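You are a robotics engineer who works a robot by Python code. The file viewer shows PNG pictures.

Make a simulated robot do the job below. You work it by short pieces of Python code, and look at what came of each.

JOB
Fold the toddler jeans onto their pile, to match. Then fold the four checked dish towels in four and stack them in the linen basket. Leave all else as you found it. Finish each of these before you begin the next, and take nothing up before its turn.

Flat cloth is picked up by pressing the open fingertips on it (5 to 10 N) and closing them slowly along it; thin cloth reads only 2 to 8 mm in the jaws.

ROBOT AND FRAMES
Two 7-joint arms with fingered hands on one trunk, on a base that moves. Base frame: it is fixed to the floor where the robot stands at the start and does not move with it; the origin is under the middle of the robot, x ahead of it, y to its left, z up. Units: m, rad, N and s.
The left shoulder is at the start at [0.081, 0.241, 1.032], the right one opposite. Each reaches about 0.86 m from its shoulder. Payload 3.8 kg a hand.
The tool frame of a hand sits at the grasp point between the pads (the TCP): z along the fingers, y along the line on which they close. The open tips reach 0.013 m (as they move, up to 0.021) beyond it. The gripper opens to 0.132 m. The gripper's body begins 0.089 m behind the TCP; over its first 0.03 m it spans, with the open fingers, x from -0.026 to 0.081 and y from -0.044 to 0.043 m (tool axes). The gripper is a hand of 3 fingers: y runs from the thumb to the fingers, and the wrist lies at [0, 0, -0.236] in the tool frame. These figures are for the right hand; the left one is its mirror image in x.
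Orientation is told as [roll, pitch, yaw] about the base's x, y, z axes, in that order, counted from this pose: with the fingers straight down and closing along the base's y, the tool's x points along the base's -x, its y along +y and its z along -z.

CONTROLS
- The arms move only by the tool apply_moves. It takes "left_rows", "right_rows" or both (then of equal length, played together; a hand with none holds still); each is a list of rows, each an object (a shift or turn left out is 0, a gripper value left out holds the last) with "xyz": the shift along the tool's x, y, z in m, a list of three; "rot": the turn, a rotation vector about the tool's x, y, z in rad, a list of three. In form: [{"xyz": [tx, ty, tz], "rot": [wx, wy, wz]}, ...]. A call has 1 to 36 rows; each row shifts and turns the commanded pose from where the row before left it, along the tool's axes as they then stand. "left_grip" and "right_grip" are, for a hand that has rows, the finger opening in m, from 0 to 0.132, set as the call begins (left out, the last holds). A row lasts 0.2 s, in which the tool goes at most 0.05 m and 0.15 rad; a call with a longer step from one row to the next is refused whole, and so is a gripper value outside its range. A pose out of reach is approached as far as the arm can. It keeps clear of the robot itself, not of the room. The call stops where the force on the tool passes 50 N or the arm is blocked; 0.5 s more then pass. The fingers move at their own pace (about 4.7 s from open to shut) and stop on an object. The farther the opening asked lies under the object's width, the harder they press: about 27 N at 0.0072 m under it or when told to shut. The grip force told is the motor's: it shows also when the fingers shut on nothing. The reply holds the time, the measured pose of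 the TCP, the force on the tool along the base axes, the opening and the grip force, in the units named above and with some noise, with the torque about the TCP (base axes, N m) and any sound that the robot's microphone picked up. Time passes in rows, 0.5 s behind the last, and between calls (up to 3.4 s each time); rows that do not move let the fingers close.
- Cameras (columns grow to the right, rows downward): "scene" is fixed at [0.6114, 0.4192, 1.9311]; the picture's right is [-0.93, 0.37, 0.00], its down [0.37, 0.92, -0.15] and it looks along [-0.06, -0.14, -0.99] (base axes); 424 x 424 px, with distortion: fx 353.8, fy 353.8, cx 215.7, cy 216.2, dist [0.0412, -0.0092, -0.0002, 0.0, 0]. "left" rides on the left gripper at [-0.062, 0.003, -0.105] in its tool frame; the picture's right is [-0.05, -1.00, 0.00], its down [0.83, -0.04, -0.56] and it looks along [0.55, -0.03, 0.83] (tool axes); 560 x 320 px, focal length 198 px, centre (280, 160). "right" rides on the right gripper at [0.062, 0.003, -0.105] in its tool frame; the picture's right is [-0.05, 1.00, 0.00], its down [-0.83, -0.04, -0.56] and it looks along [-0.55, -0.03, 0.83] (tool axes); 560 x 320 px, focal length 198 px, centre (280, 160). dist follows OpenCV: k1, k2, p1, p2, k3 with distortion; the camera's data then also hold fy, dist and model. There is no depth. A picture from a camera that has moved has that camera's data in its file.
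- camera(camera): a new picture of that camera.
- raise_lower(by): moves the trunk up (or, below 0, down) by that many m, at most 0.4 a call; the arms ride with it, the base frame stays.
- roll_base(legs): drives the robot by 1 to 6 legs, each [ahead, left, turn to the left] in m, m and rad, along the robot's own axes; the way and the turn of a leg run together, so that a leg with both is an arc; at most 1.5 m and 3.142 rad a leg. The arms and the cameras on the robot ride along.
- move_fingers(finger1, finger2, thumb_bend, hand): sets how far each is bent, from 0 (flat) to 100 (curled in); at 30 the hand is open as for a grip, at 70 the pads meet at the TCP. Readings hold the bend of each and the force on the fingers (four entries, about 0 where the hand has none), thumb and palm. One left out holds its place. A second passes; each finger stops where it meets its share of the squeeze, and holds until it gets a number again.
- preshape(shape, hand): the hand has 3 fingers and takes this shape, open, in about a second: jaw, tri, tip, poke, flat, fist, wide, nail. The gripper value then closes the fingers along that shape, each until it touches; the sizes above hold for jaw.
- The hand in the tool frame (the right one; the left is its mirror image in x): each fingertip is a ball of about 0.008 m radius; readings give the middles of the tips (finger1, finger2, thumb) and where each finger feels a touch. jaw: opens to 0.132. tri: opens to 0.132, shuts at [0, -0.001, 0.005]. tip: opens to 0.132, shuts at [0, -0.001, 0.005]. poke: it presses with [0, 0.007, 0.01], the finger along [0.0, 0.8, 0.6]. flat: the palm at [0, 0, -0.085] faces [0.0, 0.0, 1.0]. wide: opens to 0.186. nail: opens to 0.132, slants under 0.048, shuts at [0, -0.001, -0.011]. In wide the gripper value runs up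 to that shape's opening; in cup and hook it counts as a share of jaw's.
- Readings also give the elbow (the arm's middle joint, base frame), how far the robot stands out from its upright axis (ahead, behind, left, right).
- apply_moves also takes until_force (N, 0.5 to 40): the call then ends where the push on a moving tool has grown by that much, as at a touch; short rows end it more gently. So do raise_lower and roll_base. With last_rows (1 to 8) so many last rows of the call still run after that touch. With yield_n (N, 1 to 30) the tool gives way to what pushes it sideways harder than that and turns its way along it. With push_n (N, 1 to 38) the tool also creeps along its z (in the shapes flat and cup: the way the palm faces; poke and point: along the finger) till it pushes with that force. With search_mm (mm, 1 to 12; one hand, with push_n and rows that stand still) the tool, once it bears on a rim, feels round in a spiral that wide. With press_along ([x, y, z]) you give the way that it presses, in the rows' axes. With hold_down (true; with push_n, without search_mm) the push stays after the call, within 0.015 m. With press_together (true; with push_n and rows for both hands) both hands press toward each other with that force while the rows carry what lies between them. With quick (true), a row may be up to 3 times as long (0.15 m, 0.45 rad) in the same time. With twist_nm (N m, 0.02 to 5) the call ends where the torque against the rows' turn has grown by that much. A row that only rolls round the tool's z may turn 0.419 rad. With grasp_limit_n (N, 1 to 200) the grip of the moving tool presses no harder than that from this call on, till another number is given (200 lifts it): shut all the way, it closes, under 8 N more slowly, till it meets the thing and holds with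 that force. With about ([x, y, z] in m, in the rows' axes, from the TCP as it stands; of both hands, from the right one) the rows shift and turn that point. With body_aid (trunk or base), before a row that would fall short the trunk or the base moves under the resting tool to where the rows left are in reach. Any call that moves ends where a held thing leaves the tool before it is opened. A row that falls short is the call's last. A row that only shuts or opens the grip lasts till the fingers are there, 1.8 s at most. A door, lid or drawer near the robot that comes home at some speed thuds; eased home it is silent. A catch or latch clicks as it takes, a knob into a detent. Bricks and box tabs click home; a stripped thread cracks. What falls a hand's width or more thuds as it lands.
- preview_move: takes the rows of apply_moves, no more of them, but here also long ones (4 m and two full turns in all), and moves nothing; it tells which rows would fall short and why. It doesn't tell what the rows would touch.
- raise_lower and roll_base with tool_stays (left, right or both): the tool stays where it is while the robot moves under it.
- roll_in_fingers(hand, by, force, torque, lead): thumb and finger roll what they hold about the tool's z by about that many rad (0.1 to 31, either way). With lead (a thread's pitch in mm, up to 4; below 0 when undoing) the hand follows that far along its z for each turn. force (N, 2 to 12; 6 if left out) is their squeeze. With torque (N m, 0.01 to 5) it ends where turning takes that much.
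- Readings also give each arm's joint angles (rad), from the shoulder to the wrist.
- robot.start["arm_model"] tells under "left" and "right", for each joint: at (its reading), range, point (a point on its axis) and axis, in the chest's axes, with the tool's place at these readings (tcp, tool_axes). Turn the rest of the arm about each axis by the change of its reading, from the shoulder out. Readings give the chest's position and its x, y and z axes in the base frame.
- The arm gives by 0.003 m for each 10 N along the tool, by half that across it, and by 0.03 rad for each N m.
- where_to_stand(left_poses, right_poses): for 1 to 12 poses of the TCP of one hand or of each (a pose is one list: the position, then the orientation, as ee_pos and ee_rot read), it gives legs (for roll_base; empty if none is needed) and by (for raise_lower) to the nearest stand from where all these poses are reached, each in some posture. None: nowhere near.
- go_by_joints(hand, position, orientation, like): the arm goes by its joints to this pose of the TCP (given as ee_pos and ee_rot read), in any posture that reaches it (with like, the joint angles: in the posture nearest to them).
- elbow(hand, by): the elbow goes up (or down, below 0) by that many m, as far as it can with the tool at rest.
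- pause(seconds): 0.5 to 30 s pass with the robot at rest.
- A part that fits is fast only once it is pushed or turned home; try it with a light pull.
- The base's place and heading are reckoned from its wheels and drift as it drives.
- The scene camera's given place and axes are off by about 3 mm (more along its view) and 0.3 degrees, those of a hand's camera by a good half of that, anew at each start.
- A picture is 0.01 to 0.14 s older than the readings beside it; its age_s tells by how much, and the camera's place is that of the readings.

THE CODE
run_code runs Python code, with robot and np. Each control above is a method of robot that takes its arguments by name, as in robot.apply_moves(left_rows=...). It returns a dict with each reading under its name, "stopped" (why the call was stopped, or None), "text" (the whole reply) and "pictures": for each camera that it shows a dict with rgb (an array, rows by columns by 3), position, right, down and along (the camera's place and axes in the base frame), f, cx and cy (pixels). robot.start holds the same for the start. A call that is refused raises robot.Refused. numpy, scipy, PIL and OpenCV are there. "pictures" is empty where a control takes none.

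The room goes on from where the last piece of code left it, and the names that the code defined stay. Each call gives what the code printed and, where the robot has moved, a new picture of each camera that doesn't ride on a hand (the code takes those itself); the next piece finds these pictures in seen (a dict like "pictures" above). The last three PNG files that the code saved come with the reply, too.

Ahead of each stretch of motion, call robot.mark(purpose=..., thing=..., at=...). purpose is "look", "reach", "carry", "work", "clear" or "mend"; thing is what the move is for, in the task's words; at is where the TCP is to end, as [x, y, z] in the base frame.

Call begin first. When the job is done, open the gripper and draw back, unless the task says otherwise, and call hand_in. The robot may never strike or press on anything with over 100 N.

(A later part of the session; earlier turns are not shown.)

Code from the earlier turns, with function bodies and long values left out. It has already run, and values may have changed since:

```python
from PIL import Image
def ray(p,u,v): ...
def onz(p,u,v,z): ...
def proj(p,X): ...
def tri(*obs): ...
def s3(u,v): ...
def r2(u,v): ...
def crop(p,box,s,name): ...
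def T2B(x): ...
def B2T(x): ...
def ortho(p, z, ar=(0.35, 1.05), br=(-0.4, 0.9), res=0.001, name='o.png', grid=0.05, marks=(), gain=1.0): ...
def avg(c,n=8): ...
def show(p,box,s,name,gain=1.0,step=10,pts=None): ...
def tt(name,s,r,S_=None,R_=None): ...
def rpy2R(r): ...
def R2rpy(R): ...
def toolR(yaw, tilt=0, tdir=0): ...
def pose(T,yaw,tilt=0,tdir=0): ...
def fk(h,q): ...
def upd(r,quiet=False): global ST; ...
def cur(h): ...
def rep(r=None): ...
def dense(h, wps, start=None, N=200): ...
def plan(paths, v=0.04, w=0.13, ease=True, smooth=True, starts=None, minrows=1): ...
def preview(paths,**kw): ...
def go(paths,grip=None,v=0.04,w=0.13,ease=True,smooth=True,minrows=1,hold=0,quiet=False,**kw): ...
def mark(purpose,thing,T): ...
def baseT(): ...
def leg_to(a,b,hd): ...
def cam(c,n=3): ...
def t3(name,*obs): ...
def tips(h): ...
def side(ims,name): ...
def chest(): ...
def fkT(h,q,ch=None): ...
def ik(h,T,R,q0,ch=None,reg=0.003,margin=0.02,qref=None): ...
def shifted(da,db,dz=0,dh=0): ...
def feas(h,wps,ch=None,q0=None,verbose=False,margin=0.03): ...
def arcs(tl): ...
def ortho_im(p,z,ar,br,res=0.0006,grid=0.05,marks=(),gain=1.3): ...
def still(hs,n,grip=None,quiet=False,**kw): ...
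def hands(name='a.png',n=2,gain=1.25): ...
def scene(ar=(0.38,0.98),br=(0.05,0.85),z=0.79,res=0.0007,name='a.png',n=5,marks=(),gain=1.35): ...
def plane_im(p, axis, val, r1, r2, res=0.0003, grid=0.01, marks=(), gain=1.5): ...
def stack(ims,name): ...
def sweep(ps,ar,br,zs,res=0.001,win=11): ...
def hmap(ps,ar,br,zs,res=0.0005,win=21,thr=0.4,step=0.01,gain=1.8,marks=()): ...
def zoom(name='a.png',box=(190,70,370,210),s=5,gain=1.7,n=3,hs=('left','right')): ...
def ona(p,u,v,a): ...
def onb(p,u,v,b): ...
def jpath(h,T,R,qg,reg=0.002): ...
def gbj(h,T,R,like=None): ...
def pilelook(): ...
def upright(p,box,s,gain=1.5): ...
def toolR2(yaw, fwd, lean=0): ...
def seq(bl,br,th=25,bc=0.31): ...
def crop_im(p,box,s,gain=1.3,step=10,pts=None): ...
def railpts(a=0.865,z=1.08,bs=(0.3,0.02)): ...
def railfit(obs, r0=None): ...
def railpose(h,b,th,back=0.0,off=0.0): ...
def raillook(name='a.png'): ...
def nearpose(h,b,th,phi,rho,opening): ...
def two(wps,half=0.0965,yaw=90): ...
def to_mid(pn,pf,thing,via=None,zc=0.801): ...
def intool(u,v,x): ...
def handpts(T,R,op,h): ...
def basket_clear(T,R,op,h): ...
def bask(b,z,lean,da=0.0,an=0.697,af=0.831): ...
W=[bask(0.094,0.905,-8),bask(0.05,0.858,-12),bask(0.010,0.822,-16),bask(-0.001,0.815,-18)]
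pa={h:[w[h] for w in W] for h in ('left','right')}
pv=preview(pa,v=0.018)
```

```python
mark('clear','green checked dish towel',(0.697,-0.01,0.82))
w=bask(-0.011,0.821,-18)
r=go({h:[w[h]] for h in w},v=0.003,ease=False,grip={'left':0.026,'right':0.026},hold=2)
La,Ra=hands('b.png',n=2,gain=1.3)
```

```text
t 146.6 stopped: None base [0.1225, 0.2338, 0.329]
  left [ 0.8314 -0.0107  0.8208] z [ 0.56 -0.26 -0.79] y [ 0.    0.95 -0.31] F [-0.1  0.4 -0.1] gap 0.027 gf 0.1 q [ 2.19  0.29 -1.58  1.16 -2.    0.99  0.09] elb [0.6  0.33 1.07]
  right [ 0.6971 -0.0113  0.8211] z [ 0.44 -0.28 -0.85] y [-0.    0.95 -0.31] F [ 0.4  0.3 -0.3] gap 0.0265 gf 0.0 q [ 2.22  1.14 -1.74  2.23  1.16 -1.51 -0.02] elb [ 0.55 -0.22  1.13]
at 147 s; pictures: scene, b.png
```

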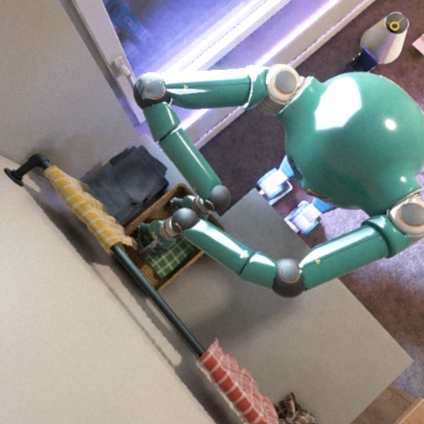

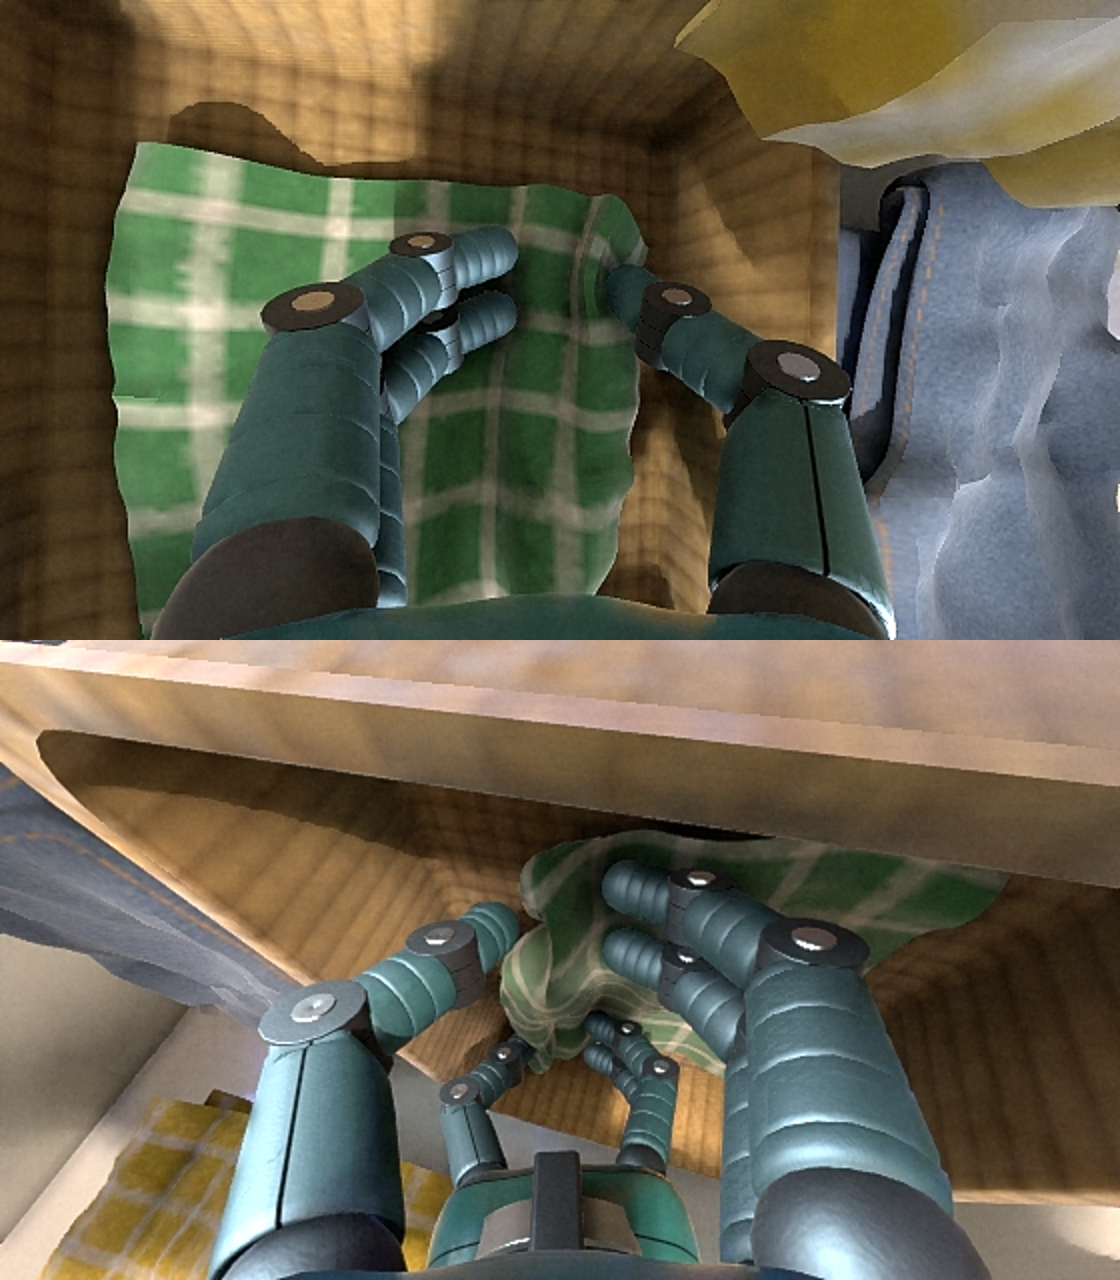

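```python
mark('clear','green checked dish towel',(0.64,-0.05,0.99))
pa={'left':[((0.815,0.005,0.865),toolR2(0,34,-14)),((0.76,0.07,0.97),toolR2(15,28,-5))],'right':[((0.69,0.0,0.865),toolR2(0,26,-14)),((0.65,-0.05,0.98),toolR2(15,22,-3))]}
pv=preview(pa,v=0.035)
if 'every row' in pv['text']:
    r=go(pa,v=0.035)
    La,Ra=hands('b.png',n=3,gain=1.3)
    side([ortho_im(p,0.803,(0.6,0.92),(-0.1,0.15),0.0005,grid=0.02) for p in (La,Ra)],'a.png')
```

```text
7 rows: every row is in reach
left fingertips at the last pose, as now bent (base frame): [[0.696, 0.34, 0.967], [0.679, 0.326, 0.957], [0.71, 0.298, 0.971]]
right fingertips at the last pose, as now bent (base frame): [[0.612, 0.177, 0.968], [0.631, 0.19, 0.976], [0.644, 0.148, 0.979]]
t 148.6 stopped: None base [0.1225, 0.2338, 0.329]
  left [0.7601 0.0699 0.9705] z [ 0.47 -0.08 -0.88] y [-0.23  0.95 -0.2 ] F [ 0.1  0.2 -0.5] gap 0.027 gf 0.1 q [ 2.45  0.52 -1.45  1.45 -1.66  1.42  0.2 ] elb [0.59 0.38 1.17]
  right [ 0.6492 -0.0509  0.9798] z [ 0.38 -0.05 -0.93] y [-0.23  0.96 -0.14] F [ 0.   0.  -0.3] gap 0.0267 gf 0.0 q [ 2.47  1.58 -1.47  2.29  1.7  -1.52 -0.6 ] elb [ 0.44 -0.31  1.18]
at 149 s; pictures: scene, b.png, a.png
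```

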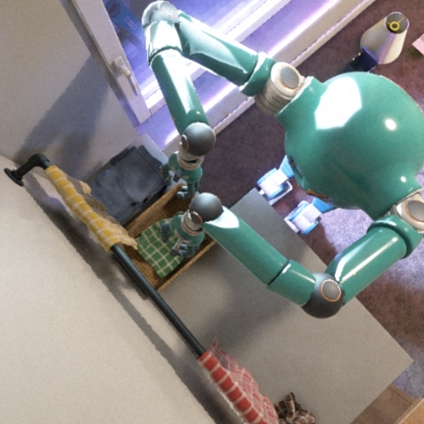

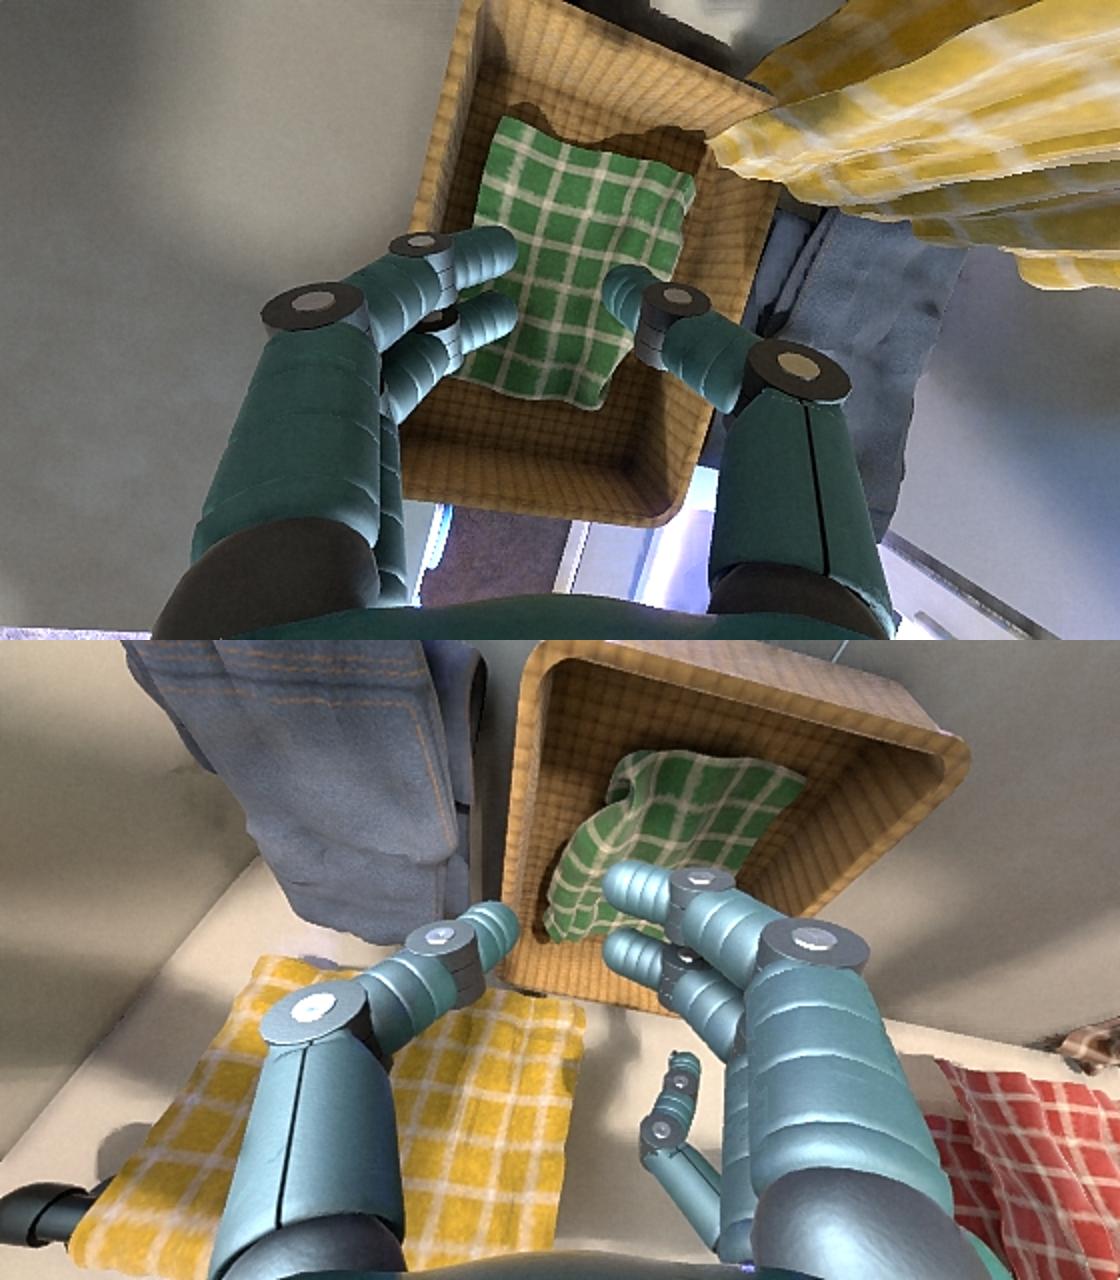

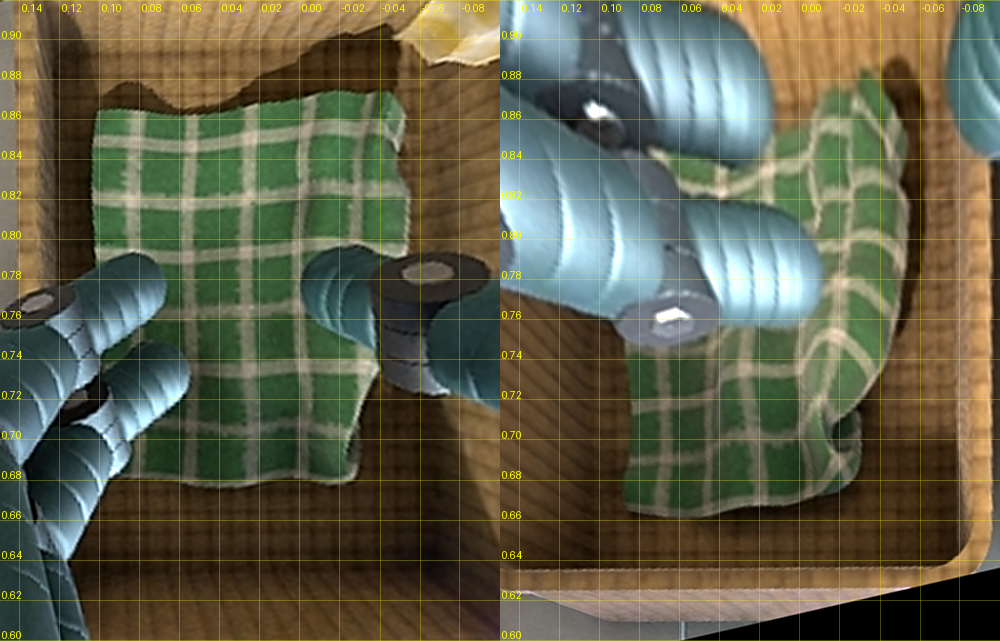

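```python
L6=cam('left',6);R6=cam('right',6)
mark('reach','yellow checked dish towel',(0.68,-0.10,1.02))
pa={'left':[((0.755,0.06,0.975),toolR2(65,20,0))],'right':[((0.68,-0.09,1.0),toolR2(60,20,0))]}
pv=preview(pa,v=0.035)
if 'every row' in pv['text']:
    r=go(pa,v=0.035,grip={'left':0.046,'right':0.046})
    L7,R7=hands('b.png',n=6,gain=1.3)
    zs=np.arange(0.78,0.835,0.001)
    stack([hmap((L6,L7),(0.64,0.90),(-0.07,0.13),zs,res=0.0005,win=25,thr=0.6,gain=1.4),hmap((R6,R7),(0.64,0.90),(-0.07,0.13),zs,res=0.0005,win=25,thr=0.6,gain=1.4)],'a.png')
```

```text
9 rows: every row is in reach
left fingertips at the last pose, as now bent (base frame): [[0.678, 0.319, 0.966], [0.676, 0.295, 0.962], [0.717, 0.302, 0.978]]
right fingertips at the last pose, as now bent (base frame): [[0.653, 0.132, 0.987], [0.657, 0.156, 0.991], [0.695, 0.135, 1.002]]
t 150.9 stopped: None base [0.1225, 0.2338, 0.329]
  left [0.7552 0.0592 0.9749] z [ 0.34  0.   -0.94] y [-0.85  0.42 -0.31] F [ 0.   0.3 -0.1] gap 0.0458 gf 0.1 q [ 2.46  0.4  -1.41  1.2  -1.54  1.55  0.9 ] elb [0.58 0.34 1.17]
  right [ 0.6808 -0.0901  0.9995] z [ 0.34  0.01 -0.94] y [-0.82  0.5  -0.29] F [-0.3 -0.1 -0.3] gap 0.046 gf 0.1 q [ 2.45  1.65 -1.47  2.1   1.76 -1.51 -1.63] elb [ 0.42 -0.32  1.17]
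at 151 s; pictures: scene, b.png, a.png
```

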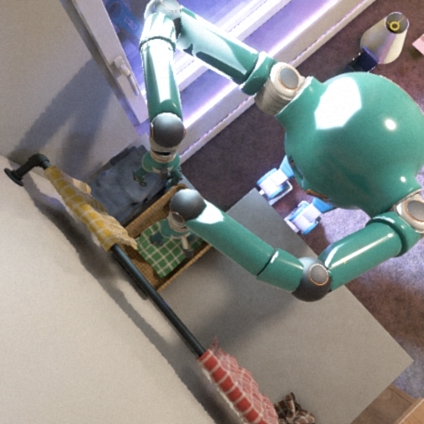

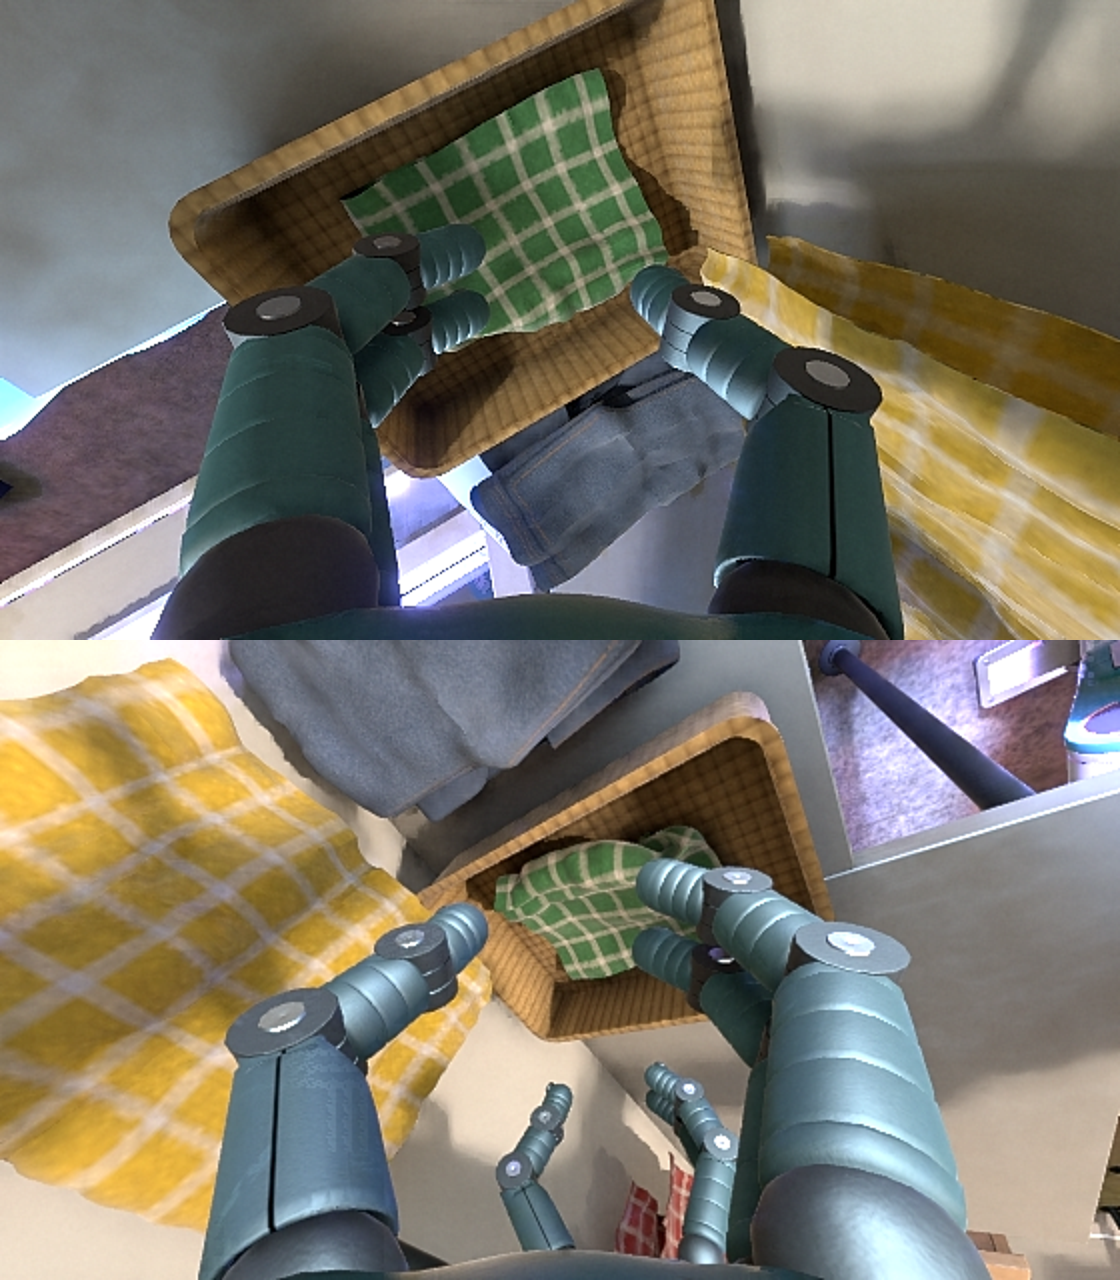

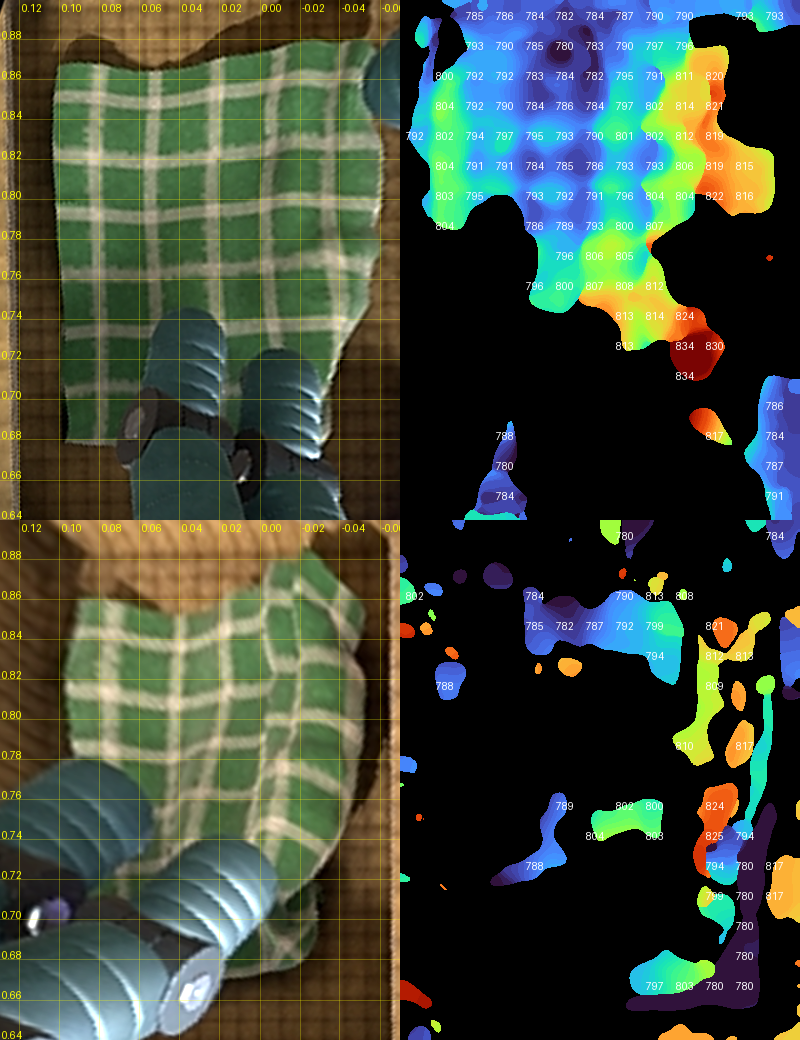

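```python
I=Image.new('RGB',(1200,1250))
I.paste(crop_im(R7,(235,70,385,180),8,1.6),(0,0));
I.save('a.png')
side([crop_im(R6,(255,35,415,165),5,1.6),crop_im(L6,(260,50,370,215),5,1.6)],'b.png')
side([ortho_im(p,0.818,(0.64,0.90),(-0.08,0.06),0.0004,grid=0.02,gain=1.5) for p in (L6,L7,R6,R7)],'c.png')
```

```text
at 151 s; pictures: a.png, b.png, c.png
```

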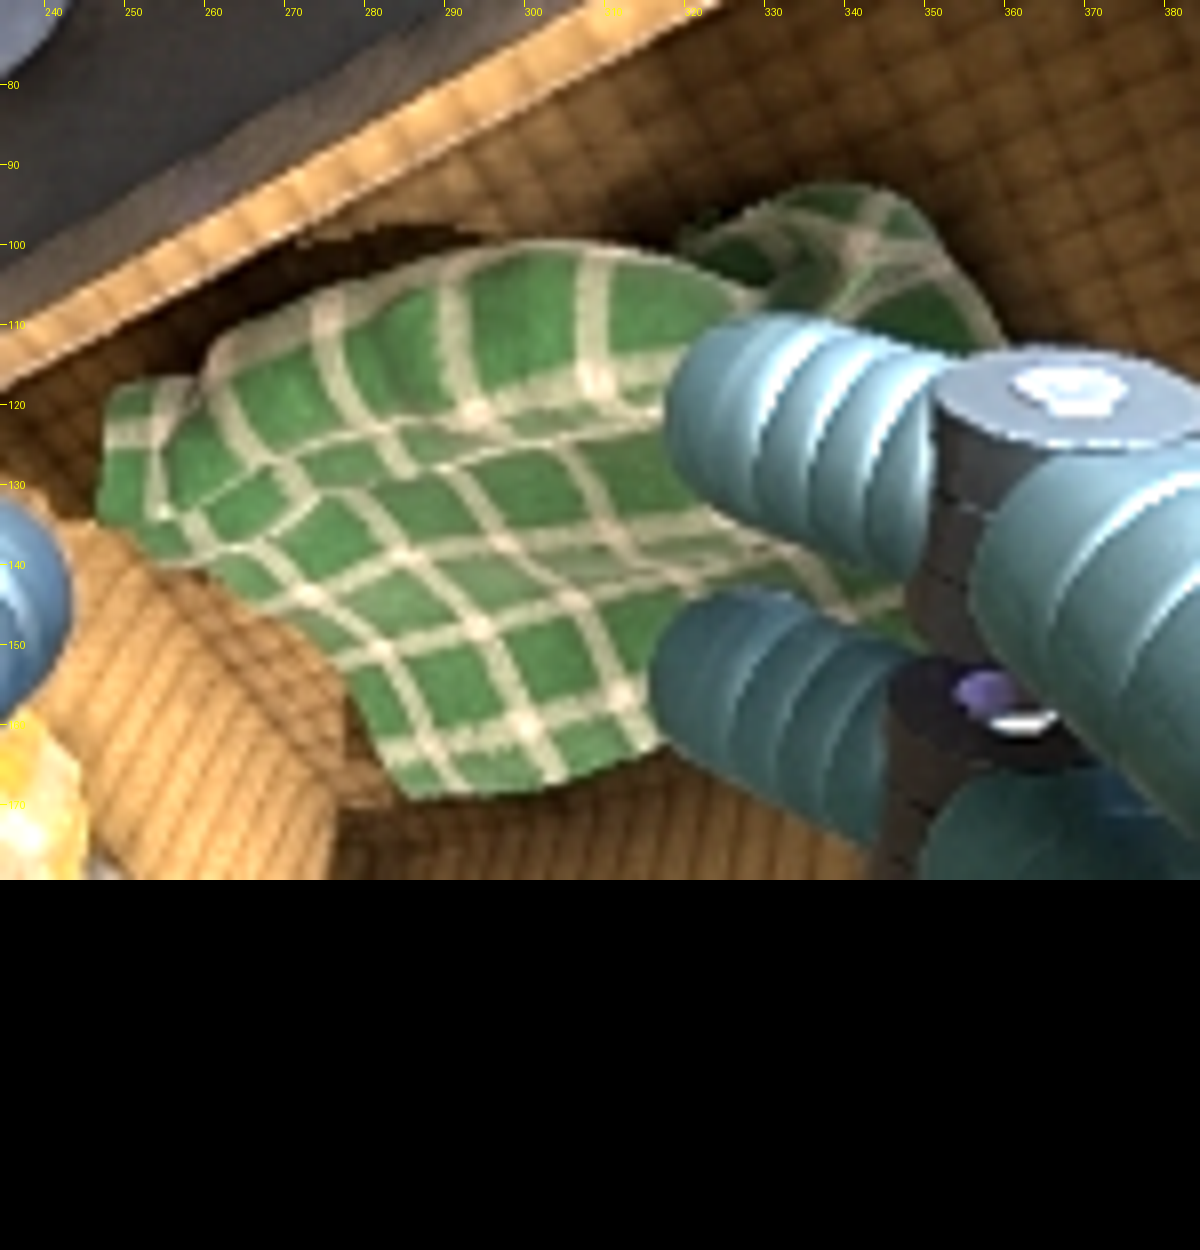

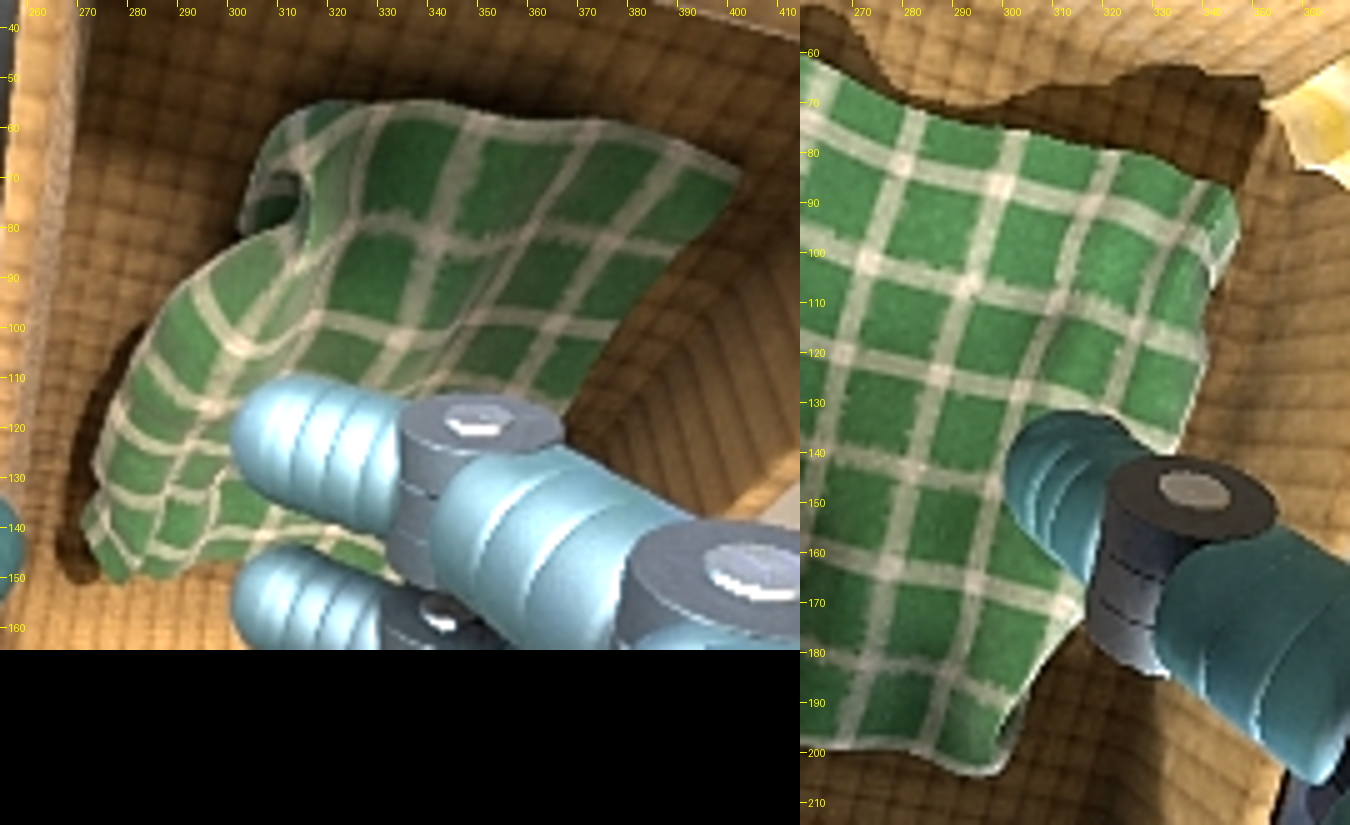

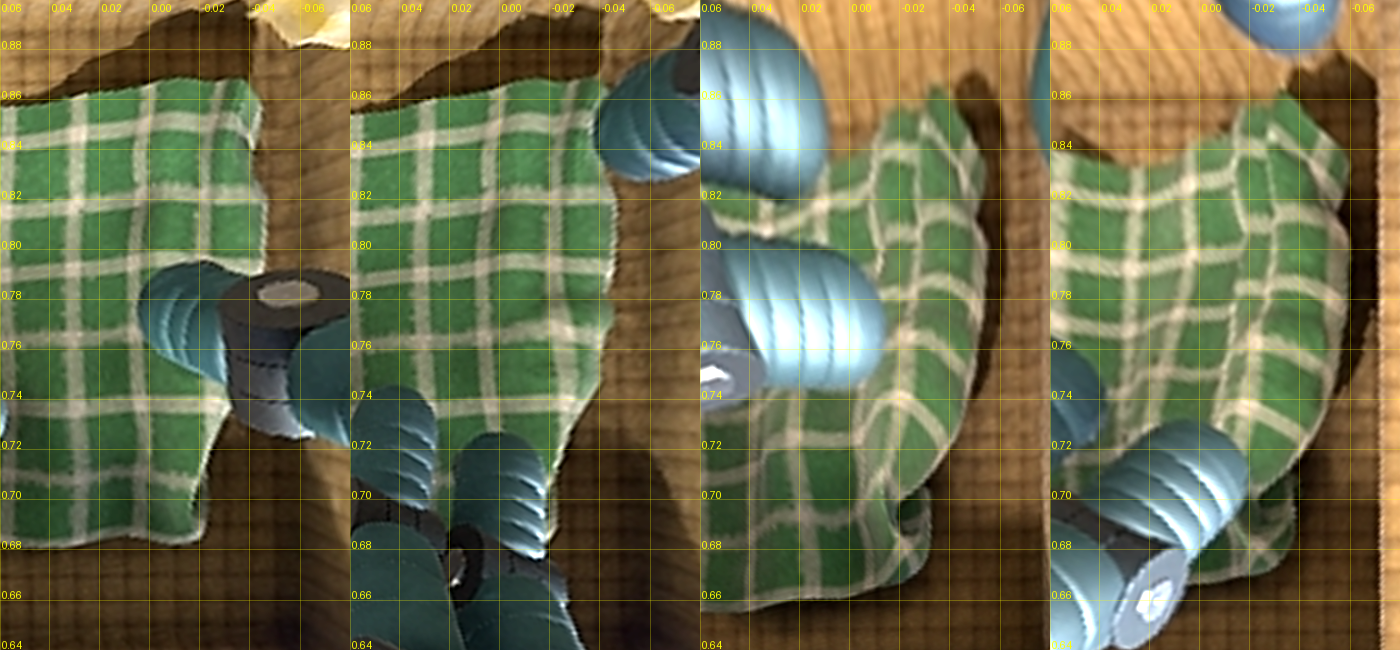

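```python
mark('mend','green checked dish towel',(0.775,0.078,0.80))
pa={'left':[((0.775,0.076,0.88),toolR(90,3)),((0.775,0.076,0.803),toolR(90,0))]}
print([basket_clear(*w,0.036,'left') for w in pa['left']],basket_clear((0.775,0.076,0.797),toolR(90),0.036,'left'))
pv=preview(pa,v=0.03)
if 'every row' in pv['text']:
    r=go(pa,v=0.03,grip={'left':0.036},quiet=True)
    r=still(['left'],5,push_n=6)
    La=cam('left',2);show(La,(0,0,560,320),2,'a.png',1.3,step=0)
```

```text
[np.float64(0.029), np.float64(0.0165)] 0.0159
9 rows: every row is in reach
left fingertips at the last pose, as now bent (base frame): [[0.675, 0.328, 0.798], [0.683, 0.305, 0.798], [0.739, 0.337, 0.799]]
t 154.5 stopped: None base [0.1225, 0.2338, 0.329]
  left [0.7751 0.0757 0.8059] z [ 0.01 -0.   -1.  ] y [-1. -0. -0.] F [-0.1  1.1  6.1] gap 0.0342 gf 0.1 q [ 2.17  0.25 -1.45  0.81 -1.44  1.5   1.02] elb [0.6  0.32 1.06]
  right [ 0.6803 -0.0897  0.9996] z [ 0.34  0.01 -0.94] y [-0.82  0.5  -0.29] F [-0.2 -0.   0.1] gap 0.046 gf 0.0 q [ 2.45  1.65 -1.47  2.1   1.76 -1.51 -1.63] elb [ 0.42 -0.32  1.17]
at 154 s; pictures: scene, a.png
```

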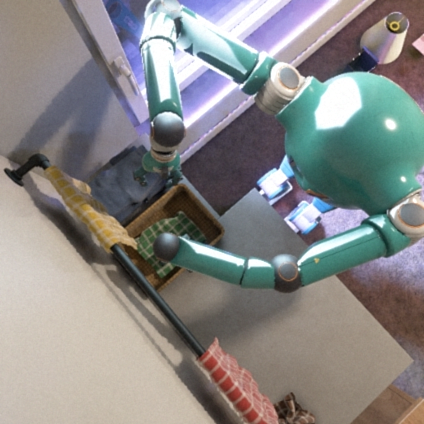

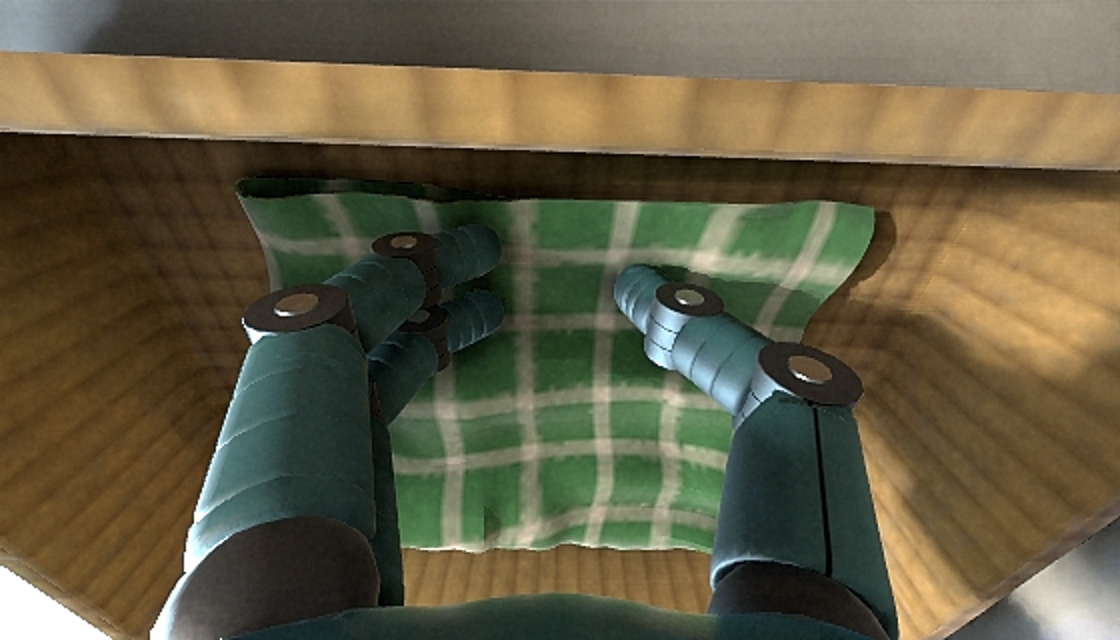

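```python
print(cur('left')[0],cur('right')[0])
```

```text
[0.7751 0.0757 0.8059] [ 0.6803 -0.0897  0.9996]
at 154 s; pictures: none, as the robot has not moved
```

```python
scene(ar=(0.38,0.98),br=(-0.35,0.85),res=0.001,name='a.png')
hands('b.png')
```

```text
at 154 s; pictures: a.png, b.png
```

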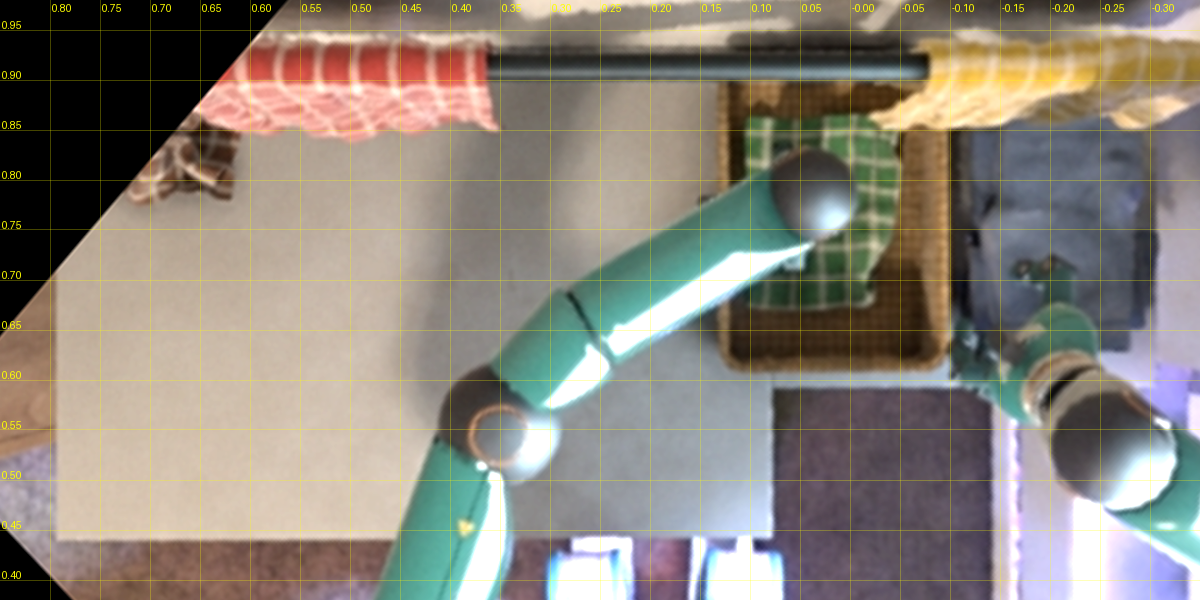

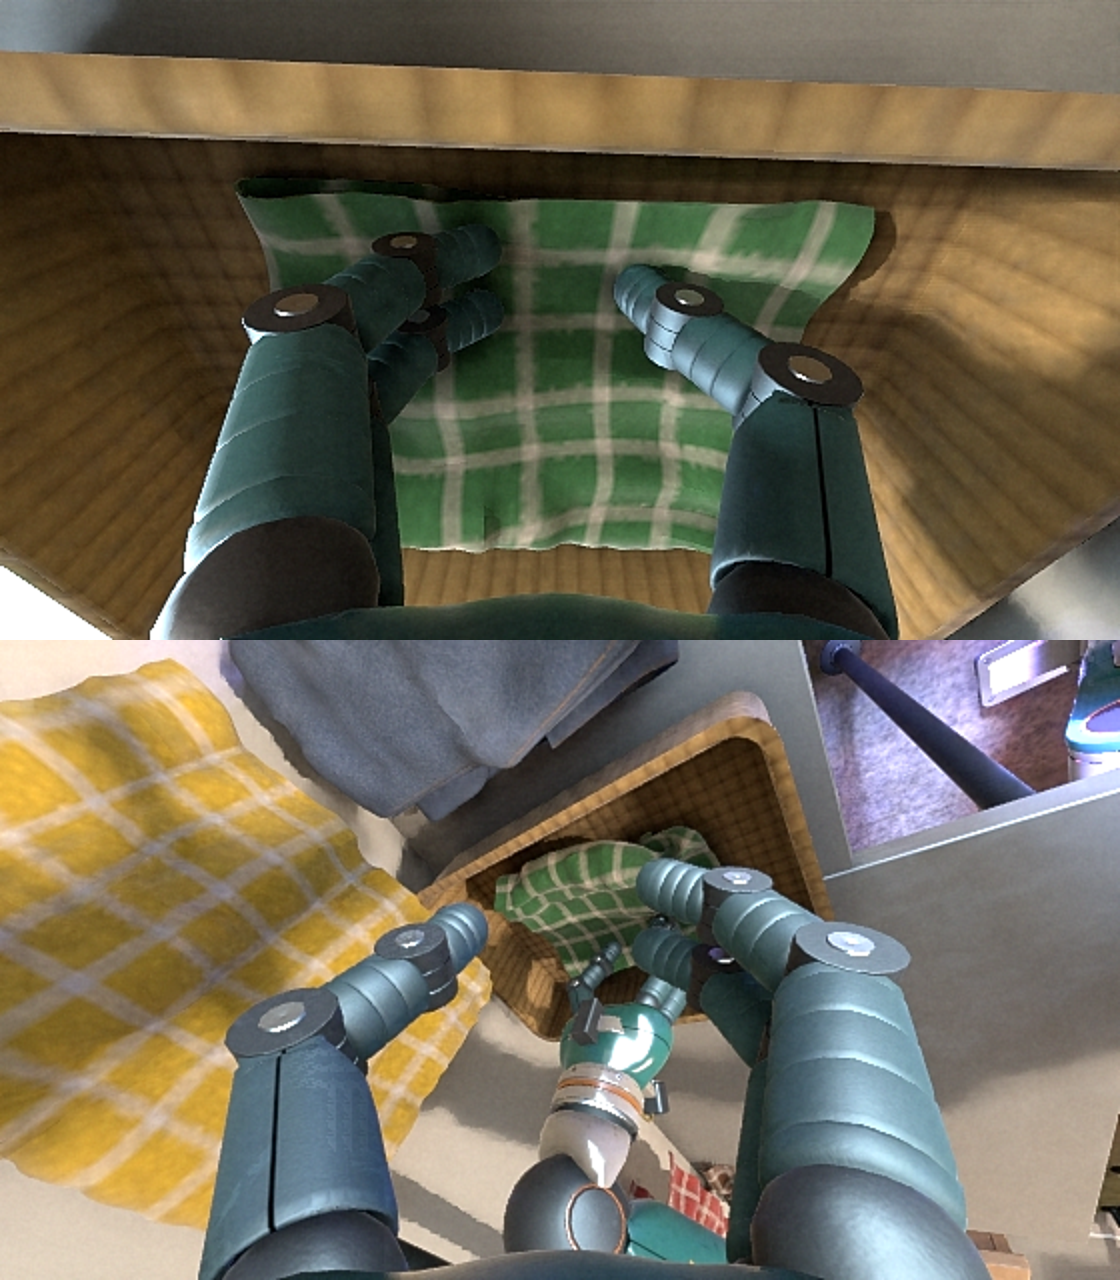

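```python
mark('mend','green checked dish towel',(0.775,0.076,0.806))
r=still(['left'],9,grip={'left':0.0},push_n=6,grasp_limit_n=15)
hands('b.png')
```

```text
t 158.5 stopped: None base [0.1225, 0.2338, 0.329]
  left [0.7753 0.0758 0.8059] z [ 0. -0. -1.] y [-1.  0. -0.] F [-1.1 -0.2  4.9] gap 0.0018 gf 14.4 q [ 2.17  0.25 -1.45  0.81 -1.44  1.49  1.02] elb [0.6  0.32 1.06]
  right [ 0.6802 -0.0898  0.9996] z [ 0.34  0.01 -0.94] y [-0.82  0.5  -0.29] F [-0.2 -0.2  0. ] gap 0.046 gf 0.0 q [ 2.45  1.65 -1.47  2.1   1.76 -1.51 -1.63] elb [ 0.42 -0.32  1.17]
at 158 s; pictures: scene, b.png
```

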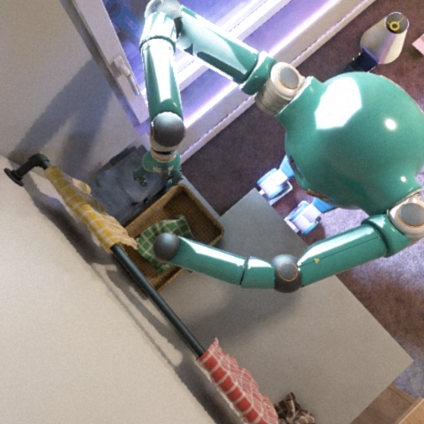

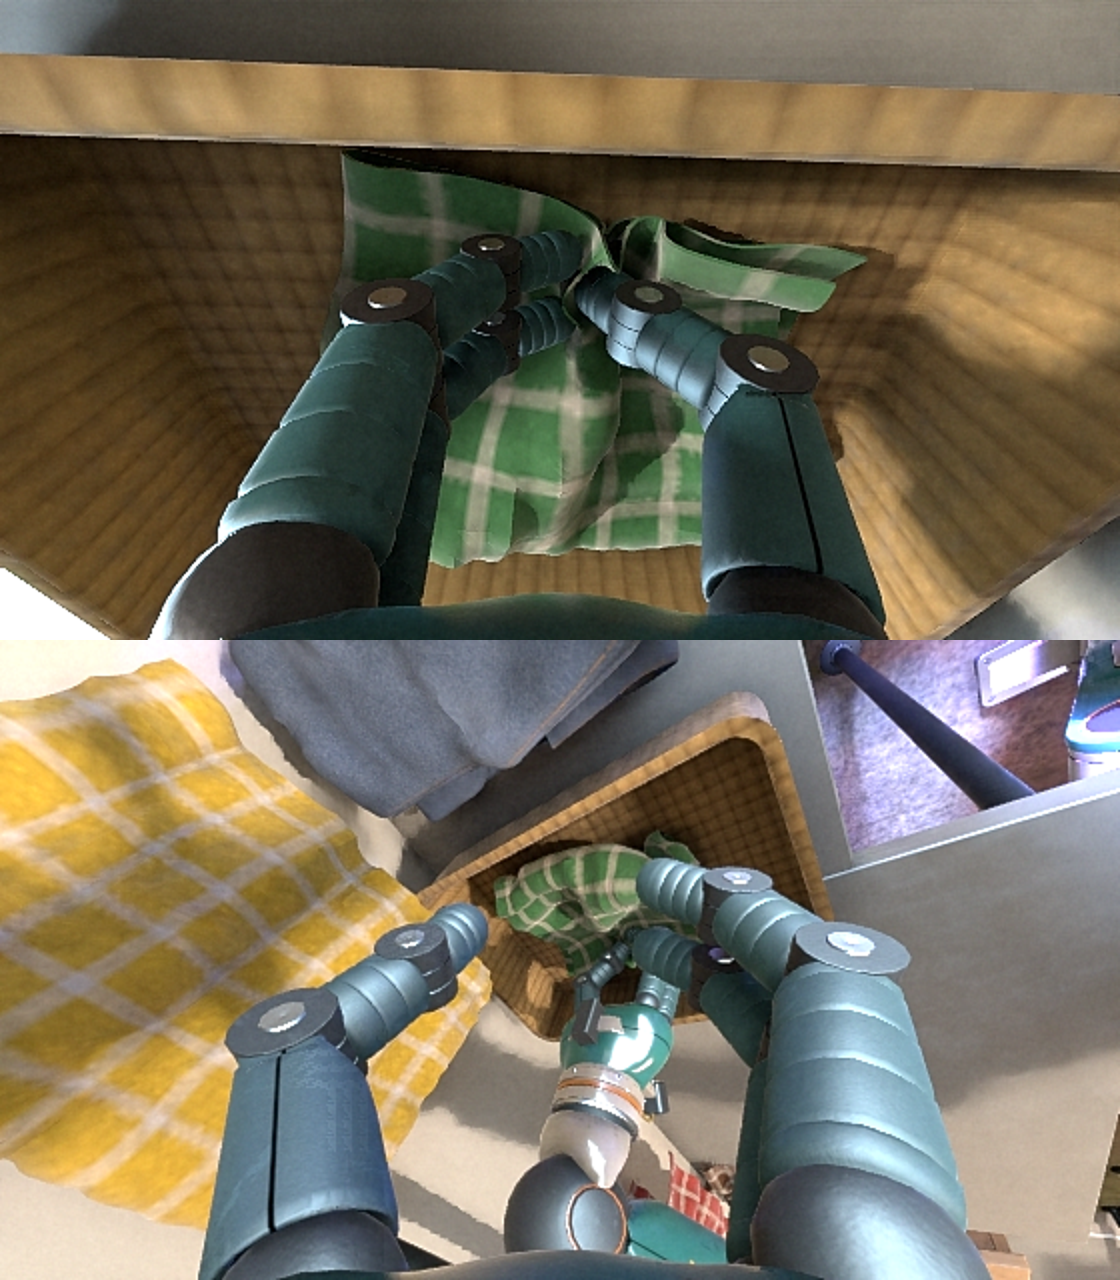

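```python
pa={'left':[((0.768,0.078,0.872),toolR(90)),((0.755,0.115,0.897),toolR(90)),((0.735,0.20,0.888),toolR(90)),((0.72,0.27,0.862),toolR(90))]}
pv=preview(pa,v=0.02)
mark('mend','green checked dish towel',(0.72,0.27,0.862))
if 'every row' in pv['text']: go(pa,v=0.02)
scene(ar=(0.45,0.98),br=(-0.15,0.6),res=0.0007,name='a.png')
hands('b.png')
```

```text
16 rows: every row is in reach
left fingertips at the last pose, as now bent (base frame): [[0.588, 0.503, 0.857], [0.596, 0.481, 0.858], [0.606, 0.496, 0.857]]
t 162.1 stopped: None base [0.1225, 0.2338, 0.329]
  left [0.7207 0.2703 0.8608] z [-0.    0.01 -1.  ] y [-1.  0.  0.] F [0.  0.  0.2] gap 0.001 gf 15.1 q [ 2.12  0.95 -1.38  1.66 -1.41  1.56  1.18] elb [0.58 0.53 1.1 ]
  right [ 0.6805 -0.09    0.9993] z [ 0.34  0.01 -0.94] y [-0.82  0.5  -0.29] F [-0.1  0.1 -0.1] gap 0.046 gf 0.0 q [ 2.45  1.65 -1.47  2.1   1.76 -1.51 -1.63] elb [ 0.42 -0.32  1.17]
at 162 s; pictures: scene, a.png, b.png
```

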